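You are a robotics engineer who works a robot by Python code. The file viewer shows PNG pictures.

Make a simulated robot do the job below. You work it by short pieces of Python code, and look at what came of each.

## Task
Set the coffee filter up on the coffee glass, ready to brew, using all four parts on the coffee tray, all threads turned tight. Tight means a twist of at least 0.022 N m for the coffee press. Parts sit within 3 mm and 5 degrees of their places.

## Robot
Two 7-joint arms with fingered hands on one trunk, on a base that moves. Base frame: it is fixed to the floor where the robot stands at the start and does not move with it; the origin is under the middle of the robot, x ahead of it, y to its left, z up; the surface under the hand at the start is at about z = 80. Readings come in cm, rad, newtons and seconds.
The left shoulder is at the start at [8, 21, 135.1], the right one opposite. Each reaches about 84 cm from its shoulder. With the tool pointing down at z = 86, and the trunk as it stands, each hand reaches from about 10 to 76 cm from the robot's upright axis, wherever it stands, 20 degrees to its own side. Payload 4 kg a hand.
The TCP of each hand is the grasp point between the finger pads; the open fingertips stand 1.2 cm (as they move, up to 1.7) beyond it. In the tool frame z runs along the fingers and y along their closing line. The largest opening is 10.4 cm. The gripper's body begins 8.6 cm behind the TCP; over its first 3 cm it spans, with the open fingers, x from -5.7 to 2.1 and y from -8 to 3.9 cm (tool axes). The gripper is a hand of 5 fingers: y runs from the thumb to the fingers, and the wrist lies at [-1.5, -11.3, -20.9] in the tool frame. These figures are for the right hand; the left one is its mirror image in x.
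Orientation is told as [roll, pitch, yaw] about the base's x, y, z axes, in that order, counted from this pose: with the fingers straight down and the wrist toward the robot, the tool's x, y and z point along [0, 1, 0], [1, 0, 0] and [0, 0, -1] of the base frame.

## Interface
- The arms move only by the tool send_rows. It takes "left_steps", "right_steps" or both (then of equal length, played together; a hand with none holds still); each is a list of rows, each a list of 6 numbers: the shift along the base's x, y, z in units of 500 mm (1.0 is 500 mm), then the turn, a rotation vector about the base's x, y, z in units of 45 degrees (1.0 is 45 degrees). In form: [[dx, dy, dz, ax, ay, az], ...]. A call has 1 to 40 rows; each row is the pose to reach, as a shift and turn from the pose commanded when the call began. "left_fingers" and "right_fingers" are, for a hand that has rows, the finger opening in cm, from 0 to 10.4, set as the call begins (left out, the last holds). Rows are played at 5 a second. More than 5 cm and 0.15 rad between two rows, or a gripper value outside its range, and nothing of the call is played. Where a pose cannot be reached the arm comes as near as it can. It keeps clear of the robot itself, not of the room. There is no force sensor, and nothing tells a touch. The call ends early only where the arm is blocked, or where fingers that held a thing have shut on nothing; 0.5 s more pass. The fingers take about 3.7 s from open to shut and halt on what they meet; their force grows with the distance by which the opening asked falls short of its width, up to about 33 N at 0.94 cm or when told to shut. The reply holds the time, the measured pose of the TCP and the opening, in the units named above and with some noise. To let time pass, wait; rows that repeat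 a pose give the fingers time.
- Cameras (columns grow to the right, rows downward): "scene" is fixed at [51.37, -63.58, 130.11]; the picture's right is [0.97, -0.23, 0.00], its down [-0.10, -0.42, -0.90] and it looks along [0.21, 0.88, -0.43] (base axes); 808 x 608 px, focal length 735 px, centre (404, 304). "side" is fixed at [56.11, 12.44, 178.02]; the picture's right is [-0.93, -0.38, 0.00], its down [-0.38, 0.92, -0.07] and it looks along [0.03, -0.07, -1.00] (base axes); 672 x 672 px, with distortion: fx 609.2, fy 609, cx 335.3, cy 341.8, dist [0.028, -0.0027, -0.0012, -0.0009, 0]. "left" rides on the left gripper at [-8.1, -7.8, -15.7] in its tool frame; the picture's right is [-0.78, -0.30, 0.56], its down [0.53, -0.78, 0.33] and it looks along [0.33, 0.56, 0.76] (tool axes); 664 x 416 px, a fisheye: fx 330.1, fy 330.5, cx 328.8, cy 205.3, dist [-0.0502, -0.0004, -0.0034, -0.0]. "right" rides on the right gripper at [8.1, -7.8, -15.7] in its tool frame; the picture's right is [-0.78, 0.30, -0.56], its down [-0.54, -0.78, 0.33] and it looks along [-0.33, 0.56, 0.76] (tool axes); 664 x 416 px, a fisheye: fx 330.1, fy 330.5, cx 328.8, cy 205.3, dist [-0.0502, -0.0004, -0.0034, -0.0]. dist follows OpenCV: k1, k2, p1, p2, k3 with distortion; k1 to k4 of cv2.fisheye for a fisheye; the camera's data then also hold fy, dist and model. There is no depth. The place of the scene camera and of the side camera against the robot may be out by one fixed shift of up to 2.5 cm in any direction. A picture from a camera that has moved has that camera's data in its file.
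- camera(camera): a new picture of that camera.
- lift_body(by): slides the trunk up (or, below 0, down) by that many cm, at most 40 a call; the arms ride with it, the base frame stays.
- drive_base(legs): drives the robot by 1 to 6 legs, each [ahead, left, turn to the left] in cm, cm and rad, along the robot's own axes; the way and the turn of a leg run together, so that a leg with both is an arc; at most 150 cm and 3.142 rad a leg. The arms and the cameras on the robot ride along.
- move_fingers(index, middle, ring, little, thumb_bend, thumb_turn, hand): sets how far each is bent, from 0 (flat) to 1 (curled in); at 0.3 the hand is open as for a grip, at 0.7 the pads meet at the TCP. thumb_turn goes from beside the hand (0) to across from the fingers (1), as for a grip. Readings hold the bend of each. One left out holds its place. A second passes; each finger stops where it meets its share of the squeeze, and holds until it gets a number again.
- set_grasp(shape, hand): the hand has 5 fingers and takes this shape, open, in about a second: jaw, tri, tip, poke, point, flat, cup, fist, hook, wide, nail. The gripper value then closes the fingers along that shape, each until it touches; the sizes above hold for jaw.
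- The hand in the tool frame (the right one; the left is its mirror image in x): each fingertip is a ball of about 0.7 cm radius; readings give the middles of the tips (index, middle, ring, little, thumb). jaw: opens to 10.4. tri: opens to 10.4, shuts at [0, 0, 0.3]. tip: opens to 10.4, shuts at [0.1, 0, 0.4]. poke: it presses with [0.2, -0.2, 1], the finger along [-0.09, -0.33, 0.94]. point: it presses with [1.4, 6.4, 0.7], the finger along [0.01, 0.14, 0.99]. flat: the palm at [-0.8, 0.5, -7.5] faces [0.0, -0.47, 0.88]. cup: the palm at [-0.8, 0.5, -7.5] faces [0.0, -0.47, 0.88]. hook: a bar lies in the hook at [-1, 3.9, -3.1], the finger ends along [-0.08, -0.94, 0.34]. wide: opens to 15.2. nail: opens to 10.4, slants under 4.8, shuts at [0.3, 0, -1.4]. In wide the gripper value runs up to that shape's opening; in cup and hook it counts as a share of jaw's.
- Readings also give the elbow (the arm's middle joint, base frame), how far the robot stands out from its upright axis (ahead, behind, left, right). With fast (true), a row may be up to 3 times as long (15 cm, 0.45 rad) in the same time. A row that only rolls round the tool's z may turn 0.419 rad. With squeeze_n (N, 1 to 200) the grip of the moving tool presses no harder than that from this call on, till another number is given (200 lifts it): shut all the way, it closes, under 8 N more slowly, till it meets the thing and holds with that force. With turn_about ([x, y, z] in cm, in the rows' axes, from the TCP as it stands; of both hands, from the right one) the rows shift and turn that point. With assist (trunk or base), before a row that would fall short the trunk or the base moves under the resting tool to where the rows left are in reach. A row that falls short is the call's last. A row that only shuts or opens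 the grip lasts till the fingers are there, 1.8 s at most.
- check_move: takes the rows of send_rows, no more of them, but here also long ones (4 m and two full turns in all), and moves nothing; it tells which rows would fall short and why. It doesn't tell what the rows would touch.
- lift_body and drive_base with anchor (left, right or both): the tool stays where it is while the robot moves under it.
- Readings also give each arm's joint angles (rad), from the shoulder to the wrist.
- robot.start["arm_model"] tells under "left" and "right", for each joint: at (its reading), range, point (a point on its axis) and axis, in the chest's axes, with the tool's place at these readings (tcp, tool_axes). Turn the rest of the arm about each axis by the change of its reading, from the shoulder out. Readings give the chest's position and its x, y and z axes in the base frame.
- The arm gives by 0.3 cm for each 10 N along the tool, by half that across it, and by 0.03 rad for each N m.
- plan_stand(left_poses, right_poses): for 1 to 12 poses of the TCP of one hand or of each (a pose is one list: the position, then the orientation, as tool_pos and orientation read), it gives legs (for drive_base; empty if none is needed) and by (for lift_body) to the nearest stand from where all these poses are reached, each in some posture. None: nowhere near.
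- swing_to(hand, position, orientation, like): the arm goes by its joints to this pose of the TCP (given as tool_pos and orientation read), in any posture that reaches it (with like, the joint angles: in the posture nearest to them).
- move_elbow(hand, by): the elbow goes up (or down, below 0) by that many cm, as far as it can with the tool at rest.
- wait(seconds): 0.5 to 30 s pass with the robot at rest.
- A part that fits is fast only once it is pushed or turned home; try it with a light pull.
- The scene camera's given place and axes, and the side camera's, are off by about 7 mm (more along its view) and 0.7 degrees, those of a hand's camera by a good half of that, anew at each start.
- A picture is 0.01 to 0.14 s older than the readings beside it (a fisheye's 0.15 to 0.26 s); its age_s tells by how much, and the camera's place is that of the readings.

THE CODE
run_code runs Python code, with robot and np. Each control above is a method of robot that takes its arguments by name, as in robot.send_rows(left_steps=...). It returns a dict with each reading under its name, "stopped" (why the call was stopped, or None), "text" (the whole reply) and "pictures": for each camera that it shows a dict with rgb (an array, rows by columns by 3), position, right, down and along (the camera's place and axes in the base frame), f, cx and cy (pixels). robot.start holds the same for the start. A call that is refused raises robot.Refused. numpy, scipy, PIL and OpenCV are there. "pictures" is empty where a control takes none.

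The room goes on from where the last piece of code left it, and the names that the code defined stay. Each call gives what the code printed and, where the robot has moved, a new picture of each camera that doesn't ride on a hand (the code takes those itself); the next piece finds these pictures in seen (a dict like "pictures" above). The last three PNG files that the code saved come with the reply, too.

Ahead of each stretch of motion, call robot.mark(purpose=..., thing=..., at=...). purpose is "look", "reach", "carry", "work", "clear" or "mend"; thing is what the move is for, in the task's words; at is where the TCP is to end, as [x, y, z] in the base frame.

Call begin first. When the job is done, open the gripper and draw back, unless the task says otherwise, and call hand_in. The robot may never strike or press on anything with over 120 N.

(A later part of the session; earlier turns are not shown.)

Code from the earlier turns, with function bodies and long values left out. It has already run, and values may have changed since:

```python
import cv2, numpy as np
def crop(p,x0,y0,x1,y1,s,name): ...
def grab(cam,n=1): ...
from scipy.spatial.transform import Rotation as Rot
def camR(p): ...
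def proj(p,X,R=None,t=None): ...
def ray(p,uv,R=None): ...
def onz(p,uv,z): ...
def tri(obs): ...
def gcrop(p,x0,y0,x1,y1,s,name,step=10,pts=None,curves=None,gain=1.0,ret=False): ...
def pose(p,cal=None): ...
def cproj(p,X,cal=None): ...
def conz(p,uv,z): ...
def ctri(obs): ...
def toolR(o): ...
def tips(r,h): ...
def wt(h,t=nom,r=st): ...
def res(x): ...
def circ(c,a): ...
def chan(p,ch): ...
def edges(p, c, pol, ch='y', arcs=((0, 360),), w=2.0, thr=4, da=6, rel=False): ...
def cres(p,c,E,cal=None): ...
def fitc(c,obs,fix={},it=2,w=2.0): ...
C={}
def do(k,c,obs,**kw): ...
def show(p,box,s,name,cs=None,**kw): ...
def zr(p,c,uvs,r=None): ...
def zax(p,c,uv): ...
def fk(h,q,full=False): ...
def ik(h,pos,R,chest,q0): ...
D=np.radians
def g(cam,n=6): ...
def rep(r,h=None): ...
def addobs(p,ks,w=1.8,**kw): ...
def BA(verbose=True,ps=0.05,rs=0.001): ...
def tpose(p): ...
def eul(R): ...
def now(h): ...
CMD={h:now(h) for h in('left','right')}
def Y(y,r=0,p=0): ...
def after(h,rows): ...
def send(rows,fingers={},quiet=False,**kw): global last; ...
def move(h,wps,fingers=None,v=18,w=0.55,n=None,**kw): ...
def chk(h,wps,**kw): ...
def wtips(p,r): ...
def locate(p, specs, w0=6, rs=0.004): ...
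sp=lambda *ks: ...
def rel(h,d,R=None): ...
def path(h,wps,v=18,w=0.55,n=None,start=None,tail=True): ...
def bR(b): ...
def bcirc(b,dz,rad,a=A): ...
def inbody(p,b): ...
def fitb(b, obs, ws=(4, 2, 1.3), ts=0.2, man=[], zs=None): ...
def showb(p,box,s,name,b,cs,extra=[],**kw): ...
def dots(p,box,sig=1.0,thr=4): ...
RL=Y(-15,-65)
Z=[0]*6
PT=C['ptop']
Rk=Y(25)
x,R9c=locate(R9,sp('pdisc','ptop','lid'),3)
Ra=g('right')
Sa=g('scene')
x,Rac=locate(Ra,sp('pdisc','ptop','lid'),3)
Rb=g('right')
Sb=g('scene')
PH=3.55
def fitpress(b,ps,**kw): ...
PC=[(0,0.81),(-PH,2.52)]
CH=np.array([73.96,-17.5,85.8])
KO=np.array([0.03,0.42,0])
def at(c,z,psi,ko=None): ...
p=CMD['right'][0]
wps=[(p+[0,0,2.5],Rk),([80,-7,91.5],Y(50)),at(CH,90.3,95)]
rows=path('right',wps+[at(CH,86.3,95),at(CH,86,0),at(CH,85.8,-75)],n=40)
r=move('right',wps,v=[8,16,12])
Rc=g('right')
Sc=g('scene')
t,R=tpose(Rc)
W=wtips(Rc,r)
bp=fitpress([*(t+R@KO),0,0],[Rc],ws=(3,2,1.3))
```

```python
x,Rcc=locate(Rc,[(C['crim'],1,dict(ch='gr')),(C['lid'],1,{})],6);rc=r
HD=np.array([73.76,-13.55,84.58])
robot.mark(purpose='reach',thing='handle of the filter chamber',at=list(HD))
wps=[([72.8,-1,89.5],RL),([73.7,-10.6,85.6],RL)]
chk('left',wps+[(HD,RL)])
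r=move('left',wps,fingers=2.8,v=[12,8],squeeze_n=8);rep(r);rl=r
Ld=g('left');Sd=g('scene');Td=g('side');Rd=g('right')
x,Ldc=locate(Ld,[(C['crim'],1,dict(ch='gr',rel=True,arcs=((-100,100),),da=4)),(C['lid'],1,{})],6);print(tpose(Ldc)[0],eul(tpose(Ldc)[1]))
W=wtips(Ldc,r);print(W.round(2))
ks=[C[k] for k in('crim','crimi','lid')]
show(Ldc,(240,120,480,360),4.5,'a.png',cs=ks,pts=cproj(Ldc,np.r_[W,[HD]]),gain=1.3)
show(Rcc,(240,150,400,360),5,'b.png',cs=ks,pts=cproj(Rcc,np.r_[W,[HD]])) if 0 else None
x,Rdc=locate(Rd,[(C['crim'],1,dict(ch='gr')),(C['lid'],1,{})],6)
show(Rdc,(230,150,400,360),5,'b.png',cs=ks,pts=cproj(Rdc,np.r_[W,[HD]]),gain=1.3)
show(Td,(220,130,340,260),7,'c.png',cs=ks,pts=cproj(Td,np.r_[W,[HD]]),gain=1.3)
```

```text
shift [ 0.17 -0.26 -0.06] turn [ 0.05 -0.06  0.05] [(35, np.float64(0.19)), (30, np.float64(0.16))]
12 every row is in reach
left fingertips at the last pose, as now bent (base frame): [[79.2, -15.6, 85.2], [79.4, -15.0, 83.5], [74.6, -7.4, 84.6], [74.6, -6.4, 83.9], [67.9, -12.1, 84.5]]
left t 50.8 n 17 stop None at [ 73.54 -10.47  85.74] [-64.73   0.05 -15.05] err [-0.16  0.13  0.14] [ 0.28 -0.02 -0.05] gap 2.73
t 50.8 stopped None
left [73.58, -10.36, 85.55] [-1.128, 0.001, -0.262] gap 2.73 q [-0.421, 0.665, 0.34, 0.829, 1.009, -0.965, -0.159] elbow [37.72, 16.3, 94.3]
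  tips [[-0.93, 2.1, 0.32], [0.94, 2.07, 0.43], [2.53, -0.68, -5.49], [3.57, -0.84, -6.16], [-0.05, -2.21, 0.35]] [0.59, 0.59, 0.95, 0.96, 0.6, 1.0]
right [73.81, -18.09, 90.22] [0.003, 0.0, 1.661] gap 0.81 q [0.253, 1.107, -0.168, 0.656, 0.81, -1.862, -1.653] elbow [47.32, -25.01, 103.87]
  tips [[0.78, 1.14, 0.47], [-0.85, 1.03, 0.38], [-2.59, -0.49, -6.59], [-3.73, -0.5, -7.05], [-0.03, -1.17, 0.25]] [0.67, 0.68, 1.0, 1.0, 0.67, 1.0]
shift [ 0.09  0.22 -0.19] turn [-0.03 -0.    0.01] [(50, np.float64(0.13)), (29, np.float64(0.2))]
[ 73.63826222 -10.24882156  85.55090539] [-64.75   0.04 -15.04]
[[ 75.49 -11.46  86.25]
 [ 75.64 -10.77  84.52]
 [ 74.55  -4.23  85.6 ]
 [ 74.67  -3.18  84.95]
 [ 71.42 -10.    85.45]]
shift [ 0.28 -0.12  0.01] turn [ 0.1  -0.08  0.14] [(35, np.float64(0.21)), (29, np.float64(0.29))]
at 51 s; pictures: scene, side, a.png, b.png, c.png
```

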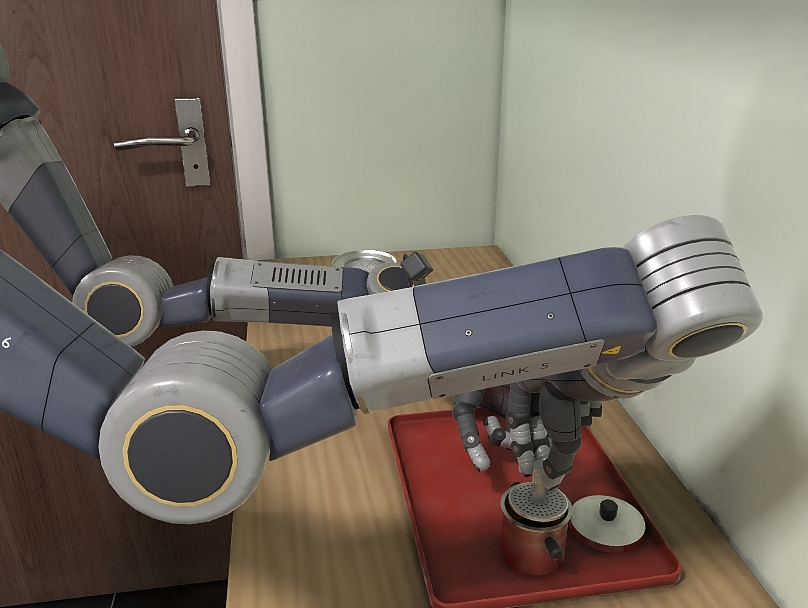

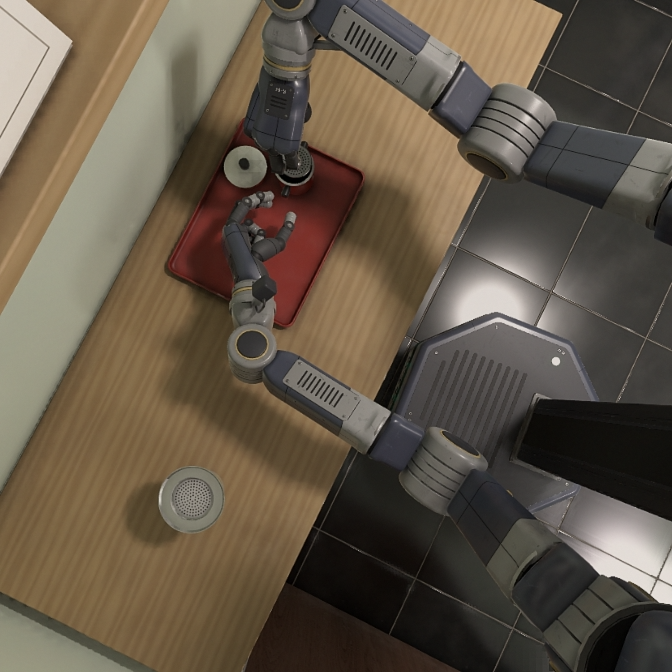

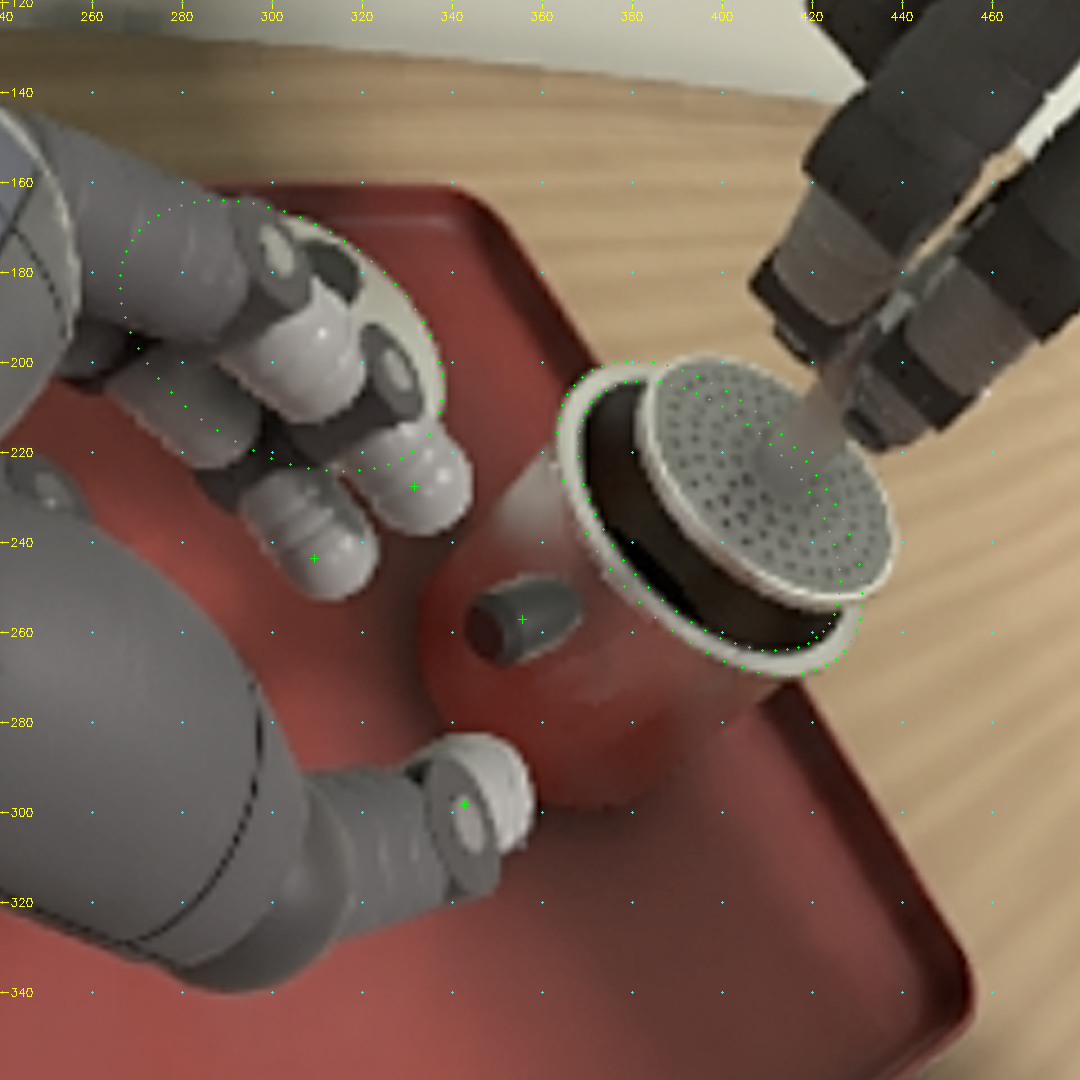

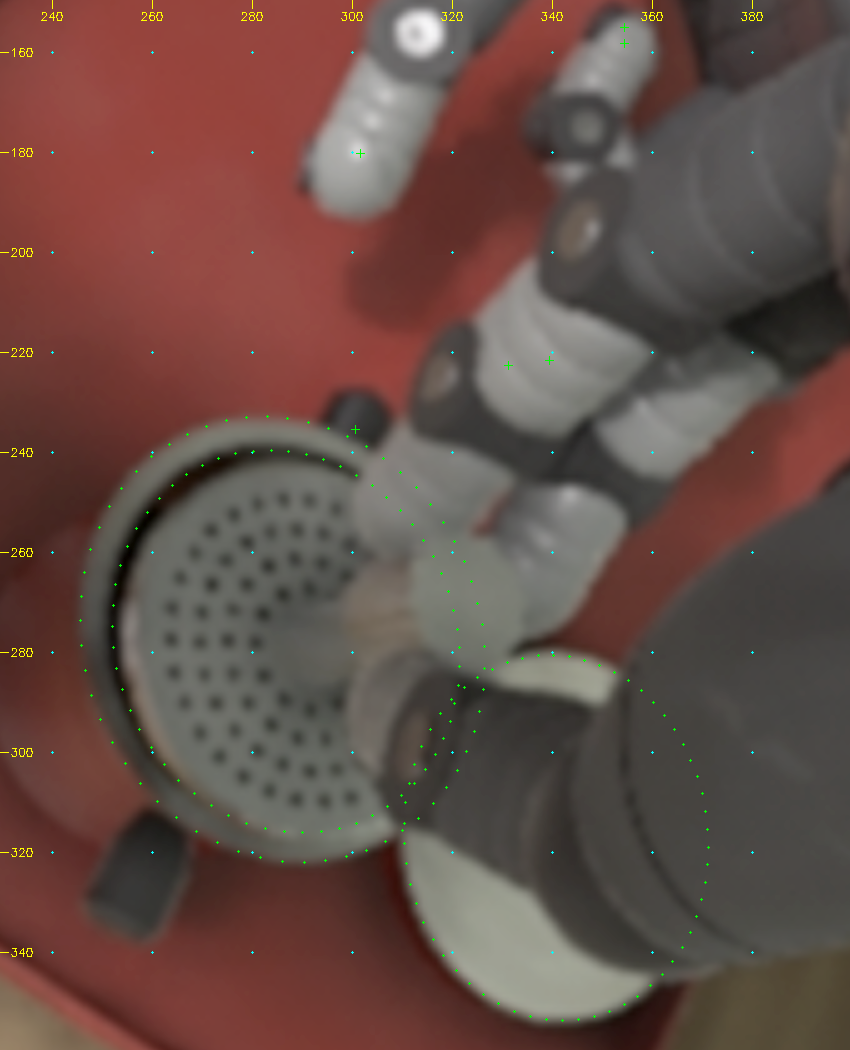

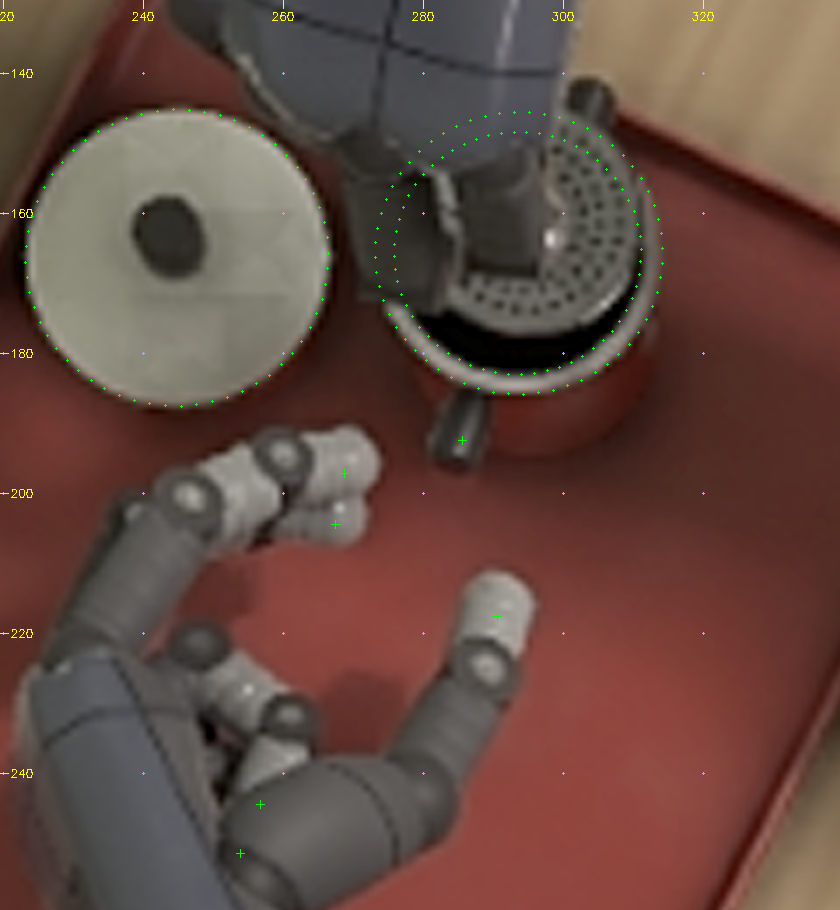

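```python
RL=Y(0,-72)
Hc=np.array([73.76,-13.5,84.6]);tgt=Hc-RL@[0,0.28,0.35]
off=tpose(Ldc)[0]-CMD['left'][0];print(tgt,off)
wps=[(tgt-off,RL)];chk('left',wps)
r=move('left',wps,v=4,w=0.3);rl=r;rep(r,'left')
Le=g('left');Te=g('side');Re=g('right');Se=g('scene')
x,Lec=locate(Le,[(C['crim'],1,dict(ch='gr',rel=True,arcs=((-100,100),),da=4)),(C['lid'],1,{})],5);print(tpose(Lec)[0],eul(tpose(Lec)[1]))
W=wtips(Lec,r);print(W.round(2))
show(Lec,(260,150,440,330),6,'a.png',cs=ks,pts=cproj(Lec,np.r_[W,[Hc]]),gain=1.3)
x,Rec=locate(Re,[(C['crim'],1,dict(ch='gr')),(C['lid'],1,{})],6)
show(Rec,(230,150,400,360),5,'b.png',cs=ks,pts=cproj(Rec,np.r_[W,[Hc]]),gain=1.3)
show(Te,(220,130,340,260),7,'c.png',cs=ks,pts=cproj(Te,np.r_[W,[Hc]]),gain=1.3)
```

```text
[ 73.48       -13.16713022  84.70815595] [-0.06173778  0.35117844 -0.04909461]
5 every row is in reach
left fingertips at the last pose, as now bent (base frame): [[75.5, -14.1, 85.4], [75.5, -13.6, 83.7], [72.7, -7.5, 84.0], [72.6, -6.5, 83.2], [71.2, -13.8, 84.6]]
left t 52.5 n 7 stop None at [ 73.46 -13.39  84.75] [-71.93   0.2    0.15] err [-0.08  0.13 -0.  ] [0.07 0.2  0.15] gap 2.73
t 52.5 stopped None
left [73.41, -13.37, 84.74] [-1.255, 0.006, 0.003] gap 2.73 q [-0.625, 0.531, 0.421, 0.929, 1.131, -0.602, -0.086] elbow [32.99, 15.19, 92.11]
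  tips [[-0.93, 2.1, 0.32], [0.94, 2.07, 0.43], [2.53, -0.68, -5.49], [3.57, -0.84, -6.16], [-0.05, -2.21, 0.35]] [0.59, 0.59, 0.95, 0.96, 0.6, 1.0]
shift [ 0.05  0.33 -0.04] turn [ 0.   -0.01 -0.01] [(37, np.float64(0.15)), (18, np.float64(0.45))]
[ 73.51063082 -13.06443915  84.71770104] [-71.93   0.19   0.14]
[[ 75.61 -13.65  85.5 ]
 [ 75.58 -13.18  83.68]
 [ 72.81  -7.06  84.02]
 [ 72.65  -6.1   83.24]
 [ 71.3  -13.42  84.66]]
shift [ 0.27 -0.12 -0.02] turn [ 0.1  -0.11  0.14] [(35, np.float64(0.18)), (32, np.float64(0.39))]
at 53 s; pictures: scene, side, a.png, b.png, c.png
```

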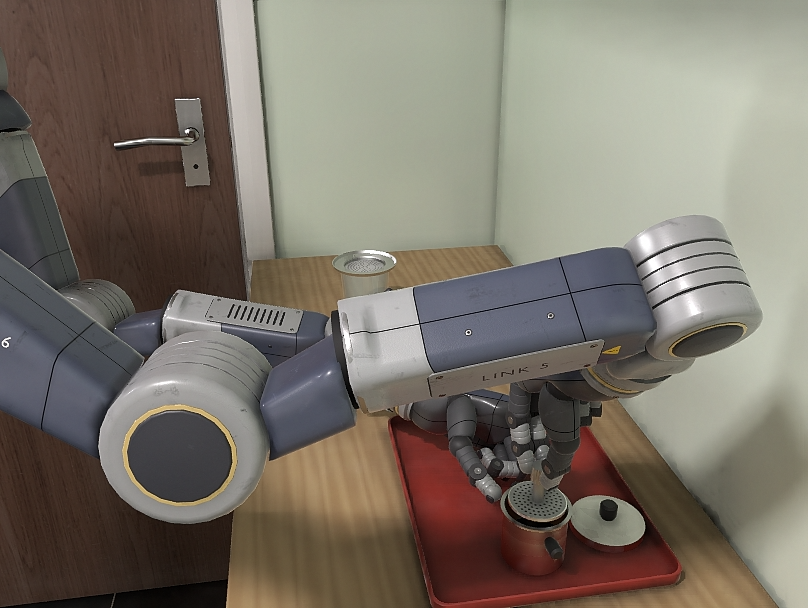

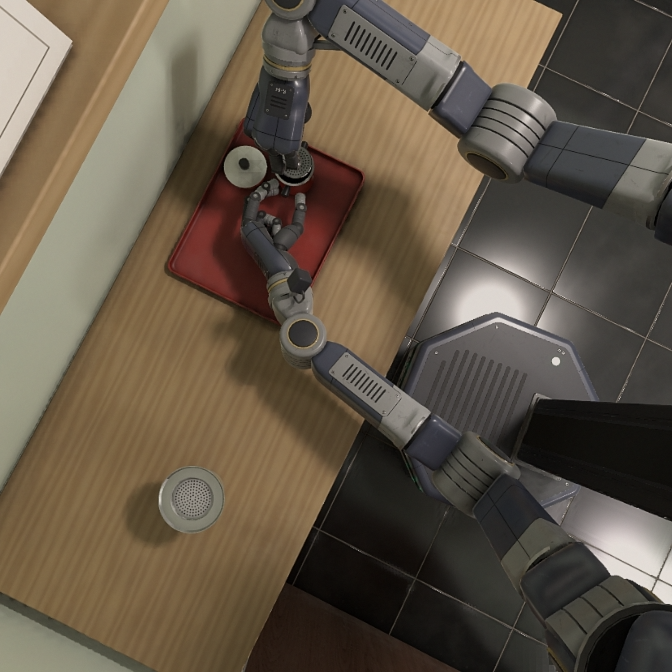

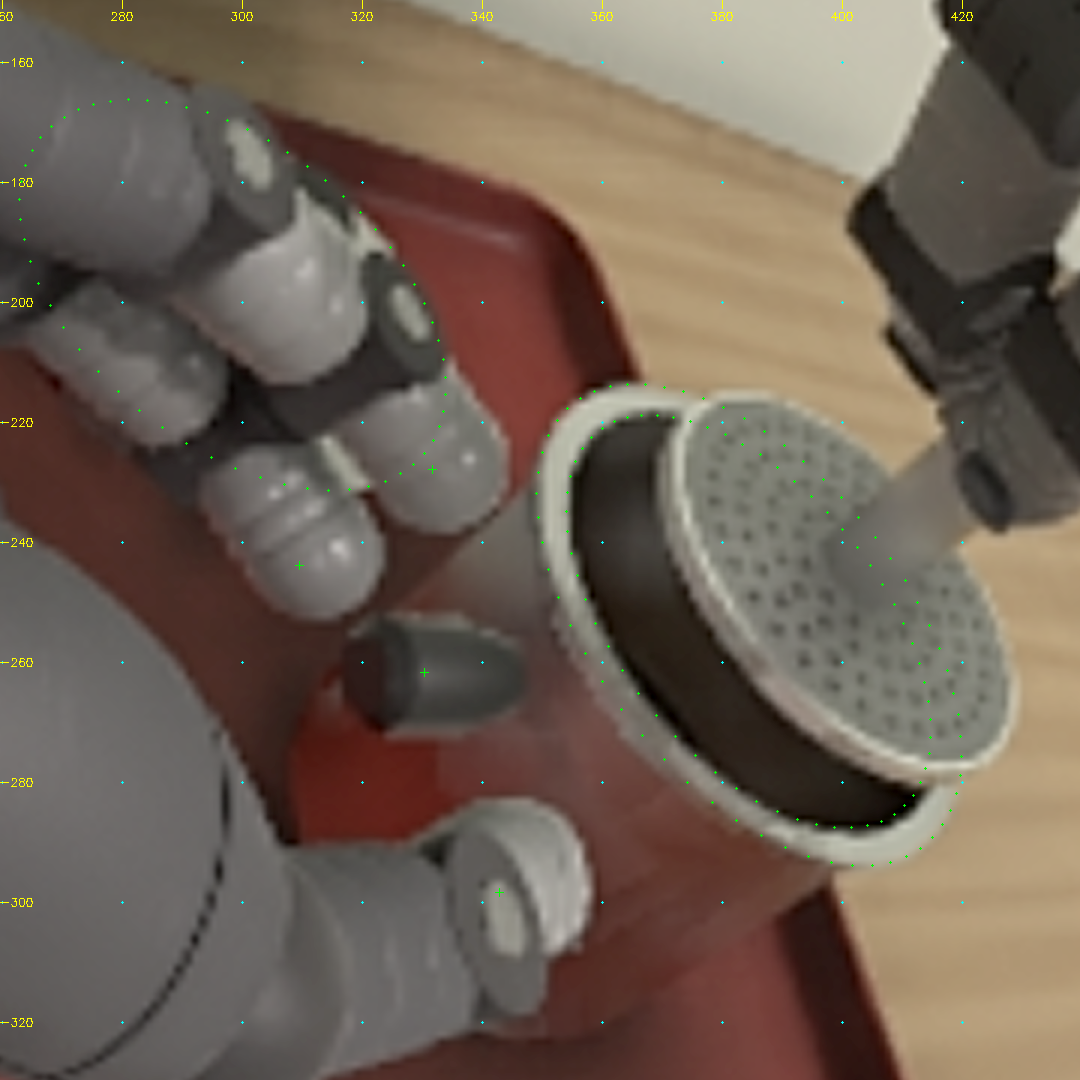

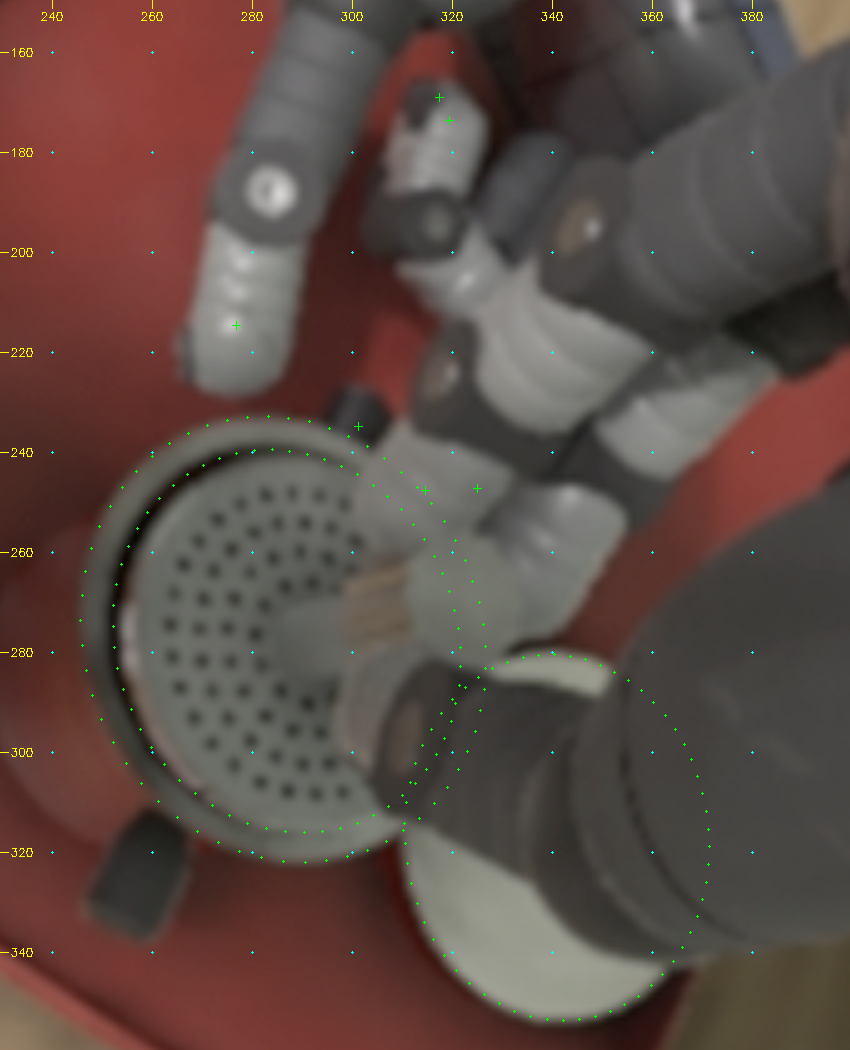

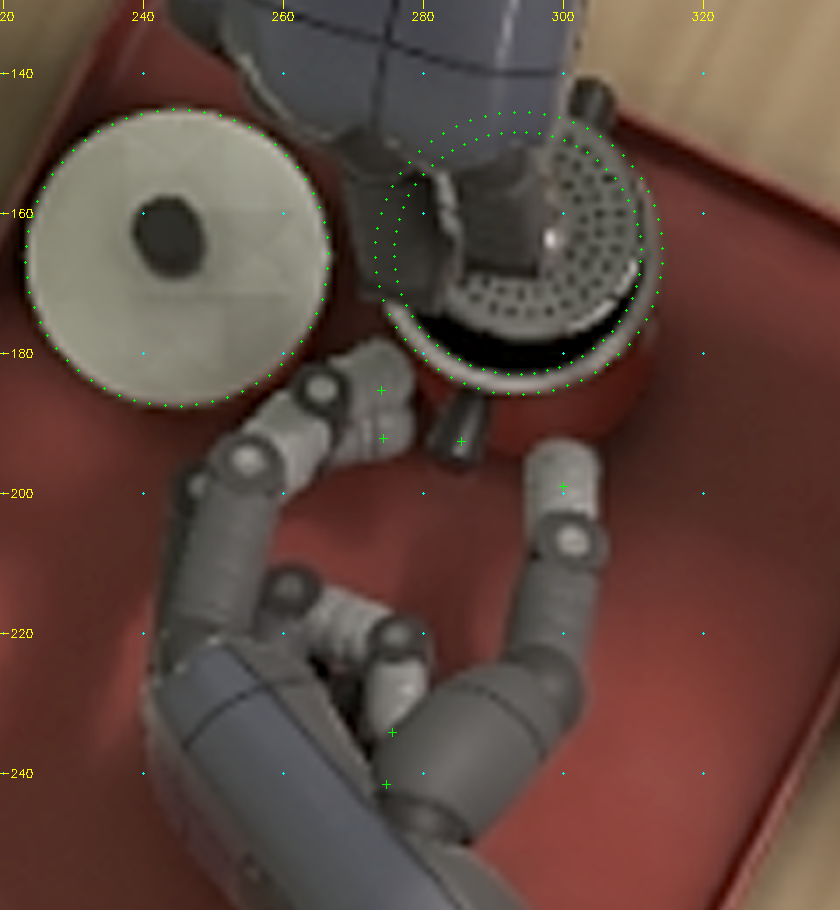

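```python
r=send({'left':[Z]},{'left':0},squeeze_n=3);rl=r;rep(r)
Lf=g('left');Tf=g('side');Rf=g('right');Sf=g('scene')
def shifted(p,x):
    t0,_=tpose(p);q=dict(p);Rr=Rot.from_rotvec(x[3:]).as_matrix();q['position']=t0+Rr@(p['position']-t0)+x[:3]
    for k in('right','down','along'):q[k]=Rr@p[k]
    return q
XL=np.array([0.05,0.33,-0.04,0,0,0]);XR=np.array([0.27,-0.12,-0.02,*D([0.1,-0.11,0.14])])
Lfc=shifted(Lf,XL);Rfc=shifted(Rf,XR)
W=wtips(Lfc,r)
show(Lfc,(260,150,440,330),6,'a.png',cs=ks,pts=cproj(Lfc,np.r_[W,[Hc]]),gain=1.3)
show(Rfc,(230,150,400,360),5,'b.png',cs=ks,pts=cproj(Rfc,np.r_[W,[Hc]]),gain=1.3)
show(Sf,(480,430,600,590),7,'c.png',cs=ks+[[*CH[:2],80.5,2.81]],gain=1.3)
```

```text
left t 54.2 n 1 stop None at [ 73.44 -13.42  84.74] [-71.91   0.19   0.08] err [-0.11  0.1  -0.02] [0.09 0.19 0.08] gap 0.29
t 54.2 stopped None
left [73.39, -13.39, 84.74] [-1.255, 0.004, 0.003] gap 0.29 q [-0.623, 0.531, 0.419, 0.929, 1.131, -0.604, -0.087] elbow [32.99, 15.19, 92.11]
  tips [[-0.86, 0.75, 0.47], [0.8, 0.86, 0.36], [2.46, -0.77, -5.93], [3.53, -0.89, -6.48], [-0.03, -1.22, 0.26]] [0.69, 0.69, 0.97, 0.98, 0.68, 1.0]
right [73.81, -18.1, 90.22] [0.003, 0.0, 1.661] gap 0.58 q [0.253, 1.107, -0.168, 0.654, 0.81, -1.862, -1.653] elbow [46.95, -24.76, 104.05]
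  tips [[0.93, 1.05, 0.43], [-0.85, 1.03, 0.38], [-2.59, -0.49, -6.59], [-3.73, -0.5, -7.05], [0.07, -1.12, 0.28]] [0.66, 0.67, 1.0, 1.0, 0.68, 1.0]
at 54 s; pictures: scene, side, a.png, b.png, c.png
```

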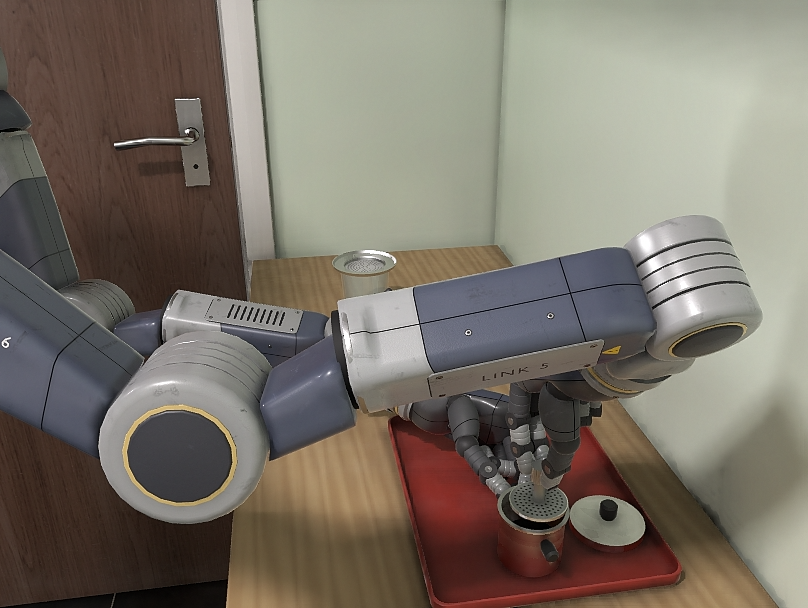

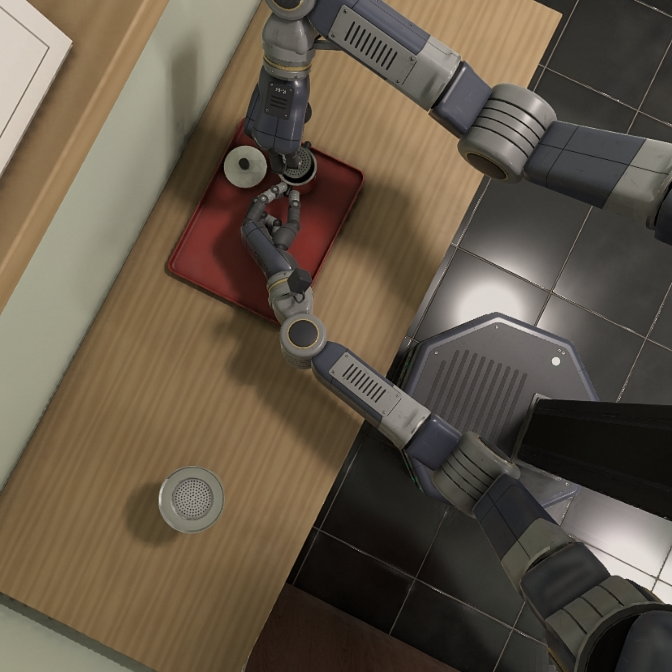

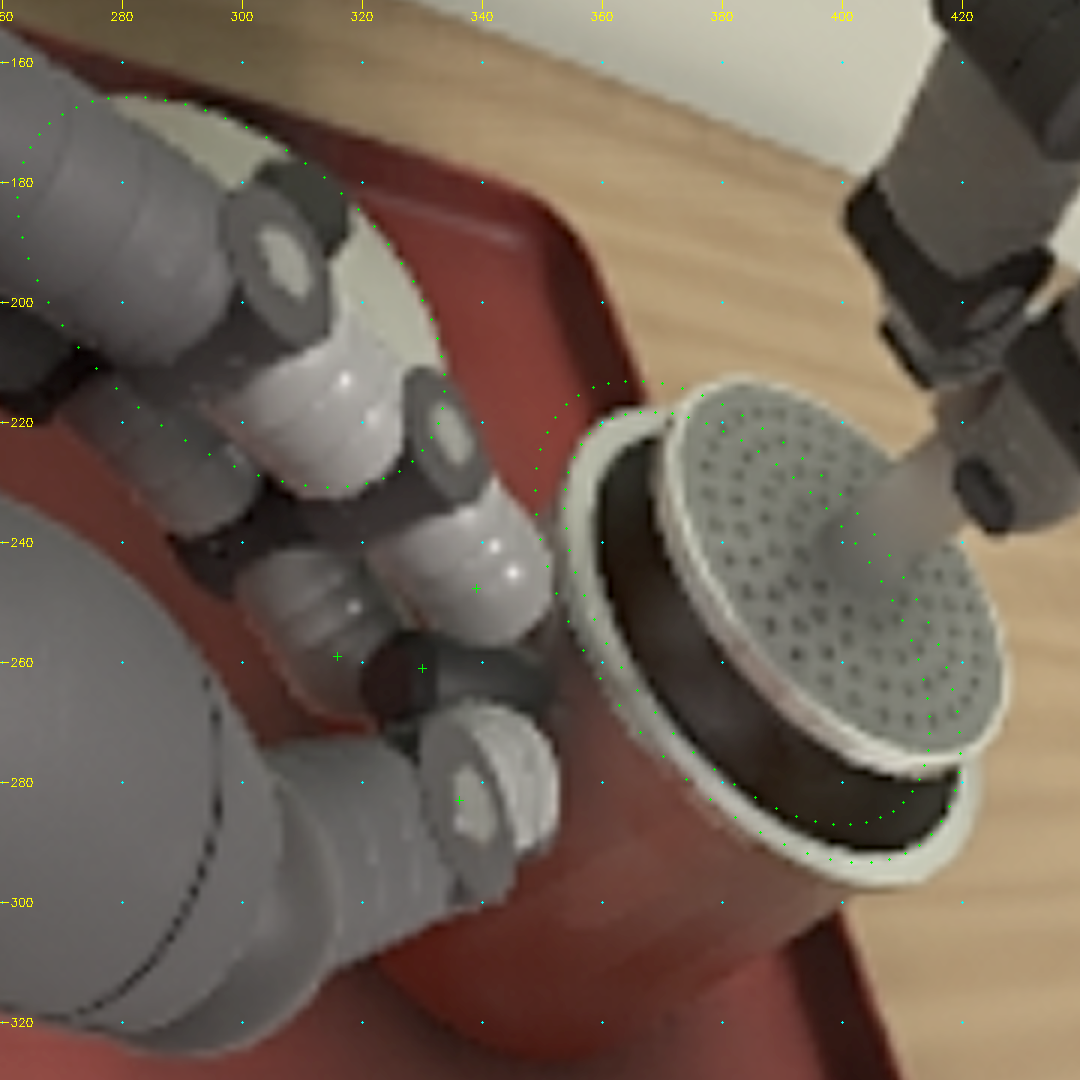

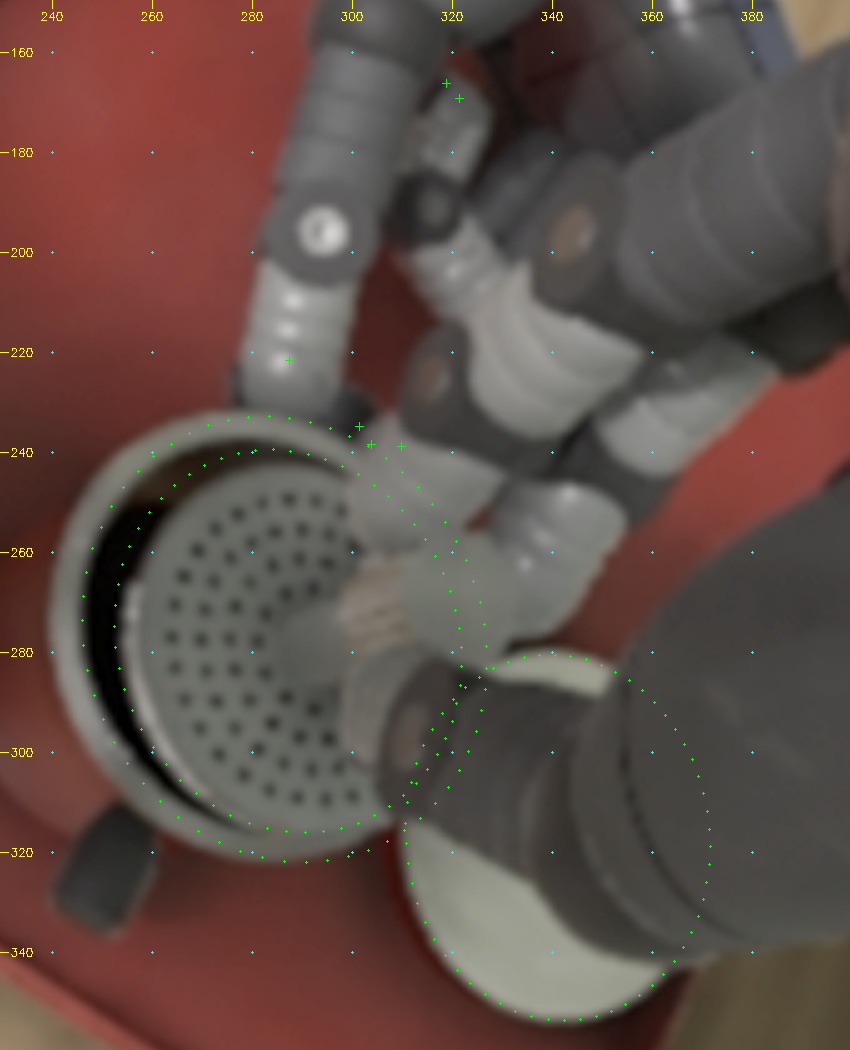

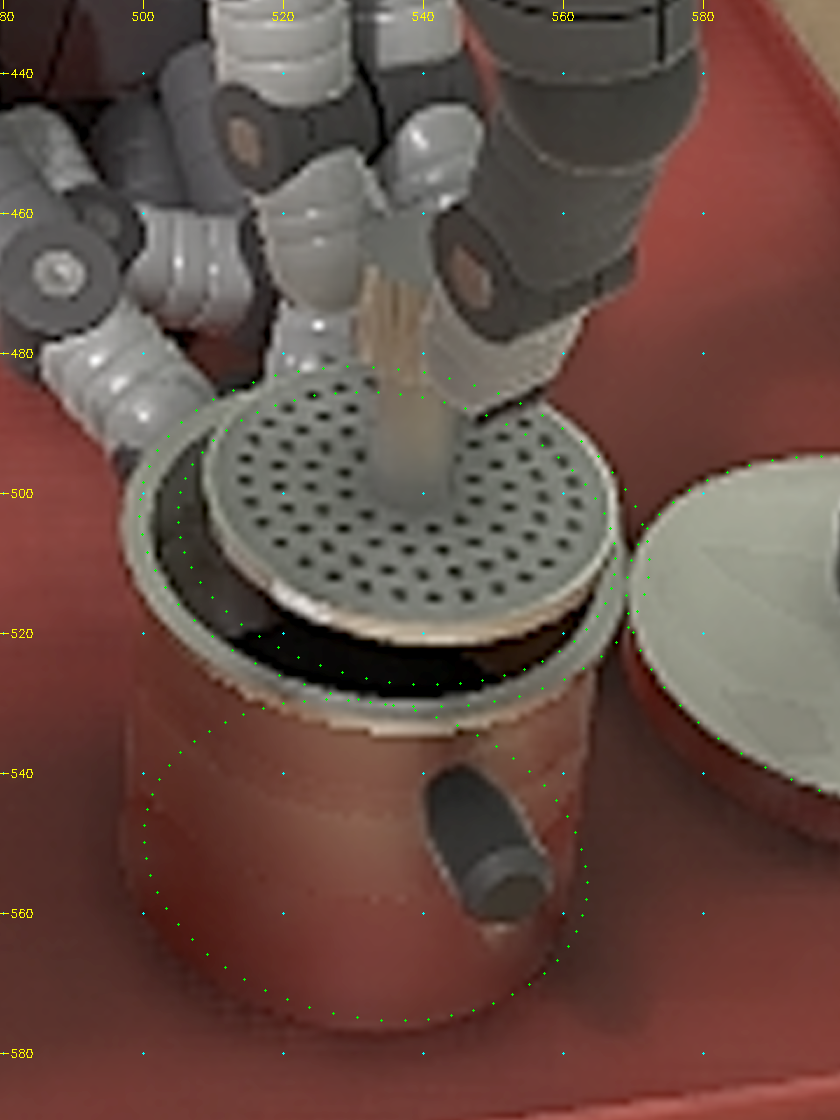

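```python
def bdots(p,b,dz=-PH,rmax=2.25,rmin=0.6,sig=1.0,thr=2.5):
    u=cproj(p,bcirc(b,dz,2.5));box=(*(u.min(0)-1),*(u.max(0)+1))
    d=dots(p,(max(box[0],2),max(box[1],2),box[2],box[3]),sig,thr)
    if len(d)==0: return np.zeros((0,2)),np.zeros(0),np.zeros(0)
    X=conz(inbody(p,b),d,dz);rr=np.hypot(X[:,0],X[:,1]);k=(rr<rmax)&(rr>rmin)
    return d[k],rr[k],np.degrees(np.arctan2(X[k,1],X[k,0]))
b0=np.array([*PT[:3],0,0])
d,rr,aa=bdots(R9c,b0,sig=1.2,thr=2)
for lo,hi in((.6,1.05),(1.05,1.42),(1.42,1.8),(1.8,2.25)):
    k=(rr>lo)&(rr<hi);print(np.median(rr[k]).round(3),np.sort(aa[k]).round(0))
CC=[(0,3.12),(-0.05,2.68),(-5.32,2.81)]
def fitch(b,Lp,Rp_,Sp,Tp=None,**kw):
    obs=[]
    if Lp is not None: obs+=[(Lp,0,3.12,1,dict(ch='gr',da=4,rel=True,arcs=((-100,100),))),(Lp,-0.05,2.68,-1,dict(da=4,rel=True,arcs=((-90,90),)))]
    if Rp_ is not None: obs+=[(Rp_,0,3.12,1,dict(ch='gr',da=4,rel=True,arcs=((-100,100),)))]
    if Sp is not None: obs+=[(Sp,0,3.12,1,dict(ch='gr',da=4,rel=True,arcs=((-110,-40),(40,110)))),(Sp,-0.05,2.68,-1,dict(da=4,rel=True,arcs=((-90,90),))),(Sp,-5.32,2.81,2,dict(da=4,rel=True,arcs=((-70,70),),thr=1.5))]
    if Tp is not None: obs+=[(Tp,0,3.12,1,dict(da=4)),(Tp,-0.05,2.68,-1,dict(da=4))]
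    return fitb(b,obs,**kw)
bc=fitch([73.6,-17.7,85.82,0,0],Lfc,Rfc,Sf,Tf,ws=(3,2,1.3))
bp=fitb([74.0,-17.65,90.4,0,0],[(Rfc,0,0.81,2,dict(da=10,thr=2)),(Rfc,-PH,2.52,1,dict(da=4)),(Lfc,-PH,2.52,1,dict(da=4,ch='b')),(Sf,-PH,2.52,1,dict(da=4)),(Tf,-PH,2.52,1,dict(da=4))],ws=(3,2,1.3))
print('disc',bcirc(bp,-PH,0)[0].round(2),'tcp',tpose(Rfc)[0].round(2))
def show2(p,box,s,name,**kw):
    return gcrop(p,*box,s,name,kw.pop('step',20),curves=[cproj(p,bcirc(bp,dz,rad)) for dz,rad in PC]+[cproj(p,bcirc(bc,dz,rad)) for dz,rad in CC],gain=1.3,**kw)
show2(Lfc,(300,170,480,340),6,'a.png');show2(Rfc,(220,210,360,340),7,'b.png');show2(Sf,(480,430,600,590),7,'c.png')
```

```text
0.814 [-168. -138. -109.  -75.  -56.  -29.   44.   75.  105.  134.  163.]
1.206 [-167. -148. -128. -108.  -88.  -64.  -50.   -2.   34.   55.   74.   95.  114.  134.  153.  173.]
1.615 [-167. -153. -139. -124. -110.  -96.  -80.  -68.  -51.   22.   36.   50.   65.   79.   93.  107.  122.  136.  150.  164.  178.]
2.019 [-179. -167. -156. -144. -133. -121. -109.  -96.  -60.  -45.    6.   20.   31.   43.   55.   66.   78.   90.  101.  113.  124.  136.  147.  158.  170.]
body [ 73.61 -17.67  85.84] tilt [1.3 0.3] [(37, 0.2), (45, 0.13), (46, 0.45), (28, 0.3), (45, 0.2), (31, 0.18), (59, 0.2), (58, 0.11)]
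body [ 73.9  -17.82  90.38] tilt [-1.6 -0.5] [(18, 0.63), (23, 0.63), (79, 0.19), (53, 0.21), (50, 0.4)]
disc [ 73.93 -17.92  86.83] tcp [ 74.   -18.26  90.33]
at 54 s; pictures: a.png, b.png, c.png
```

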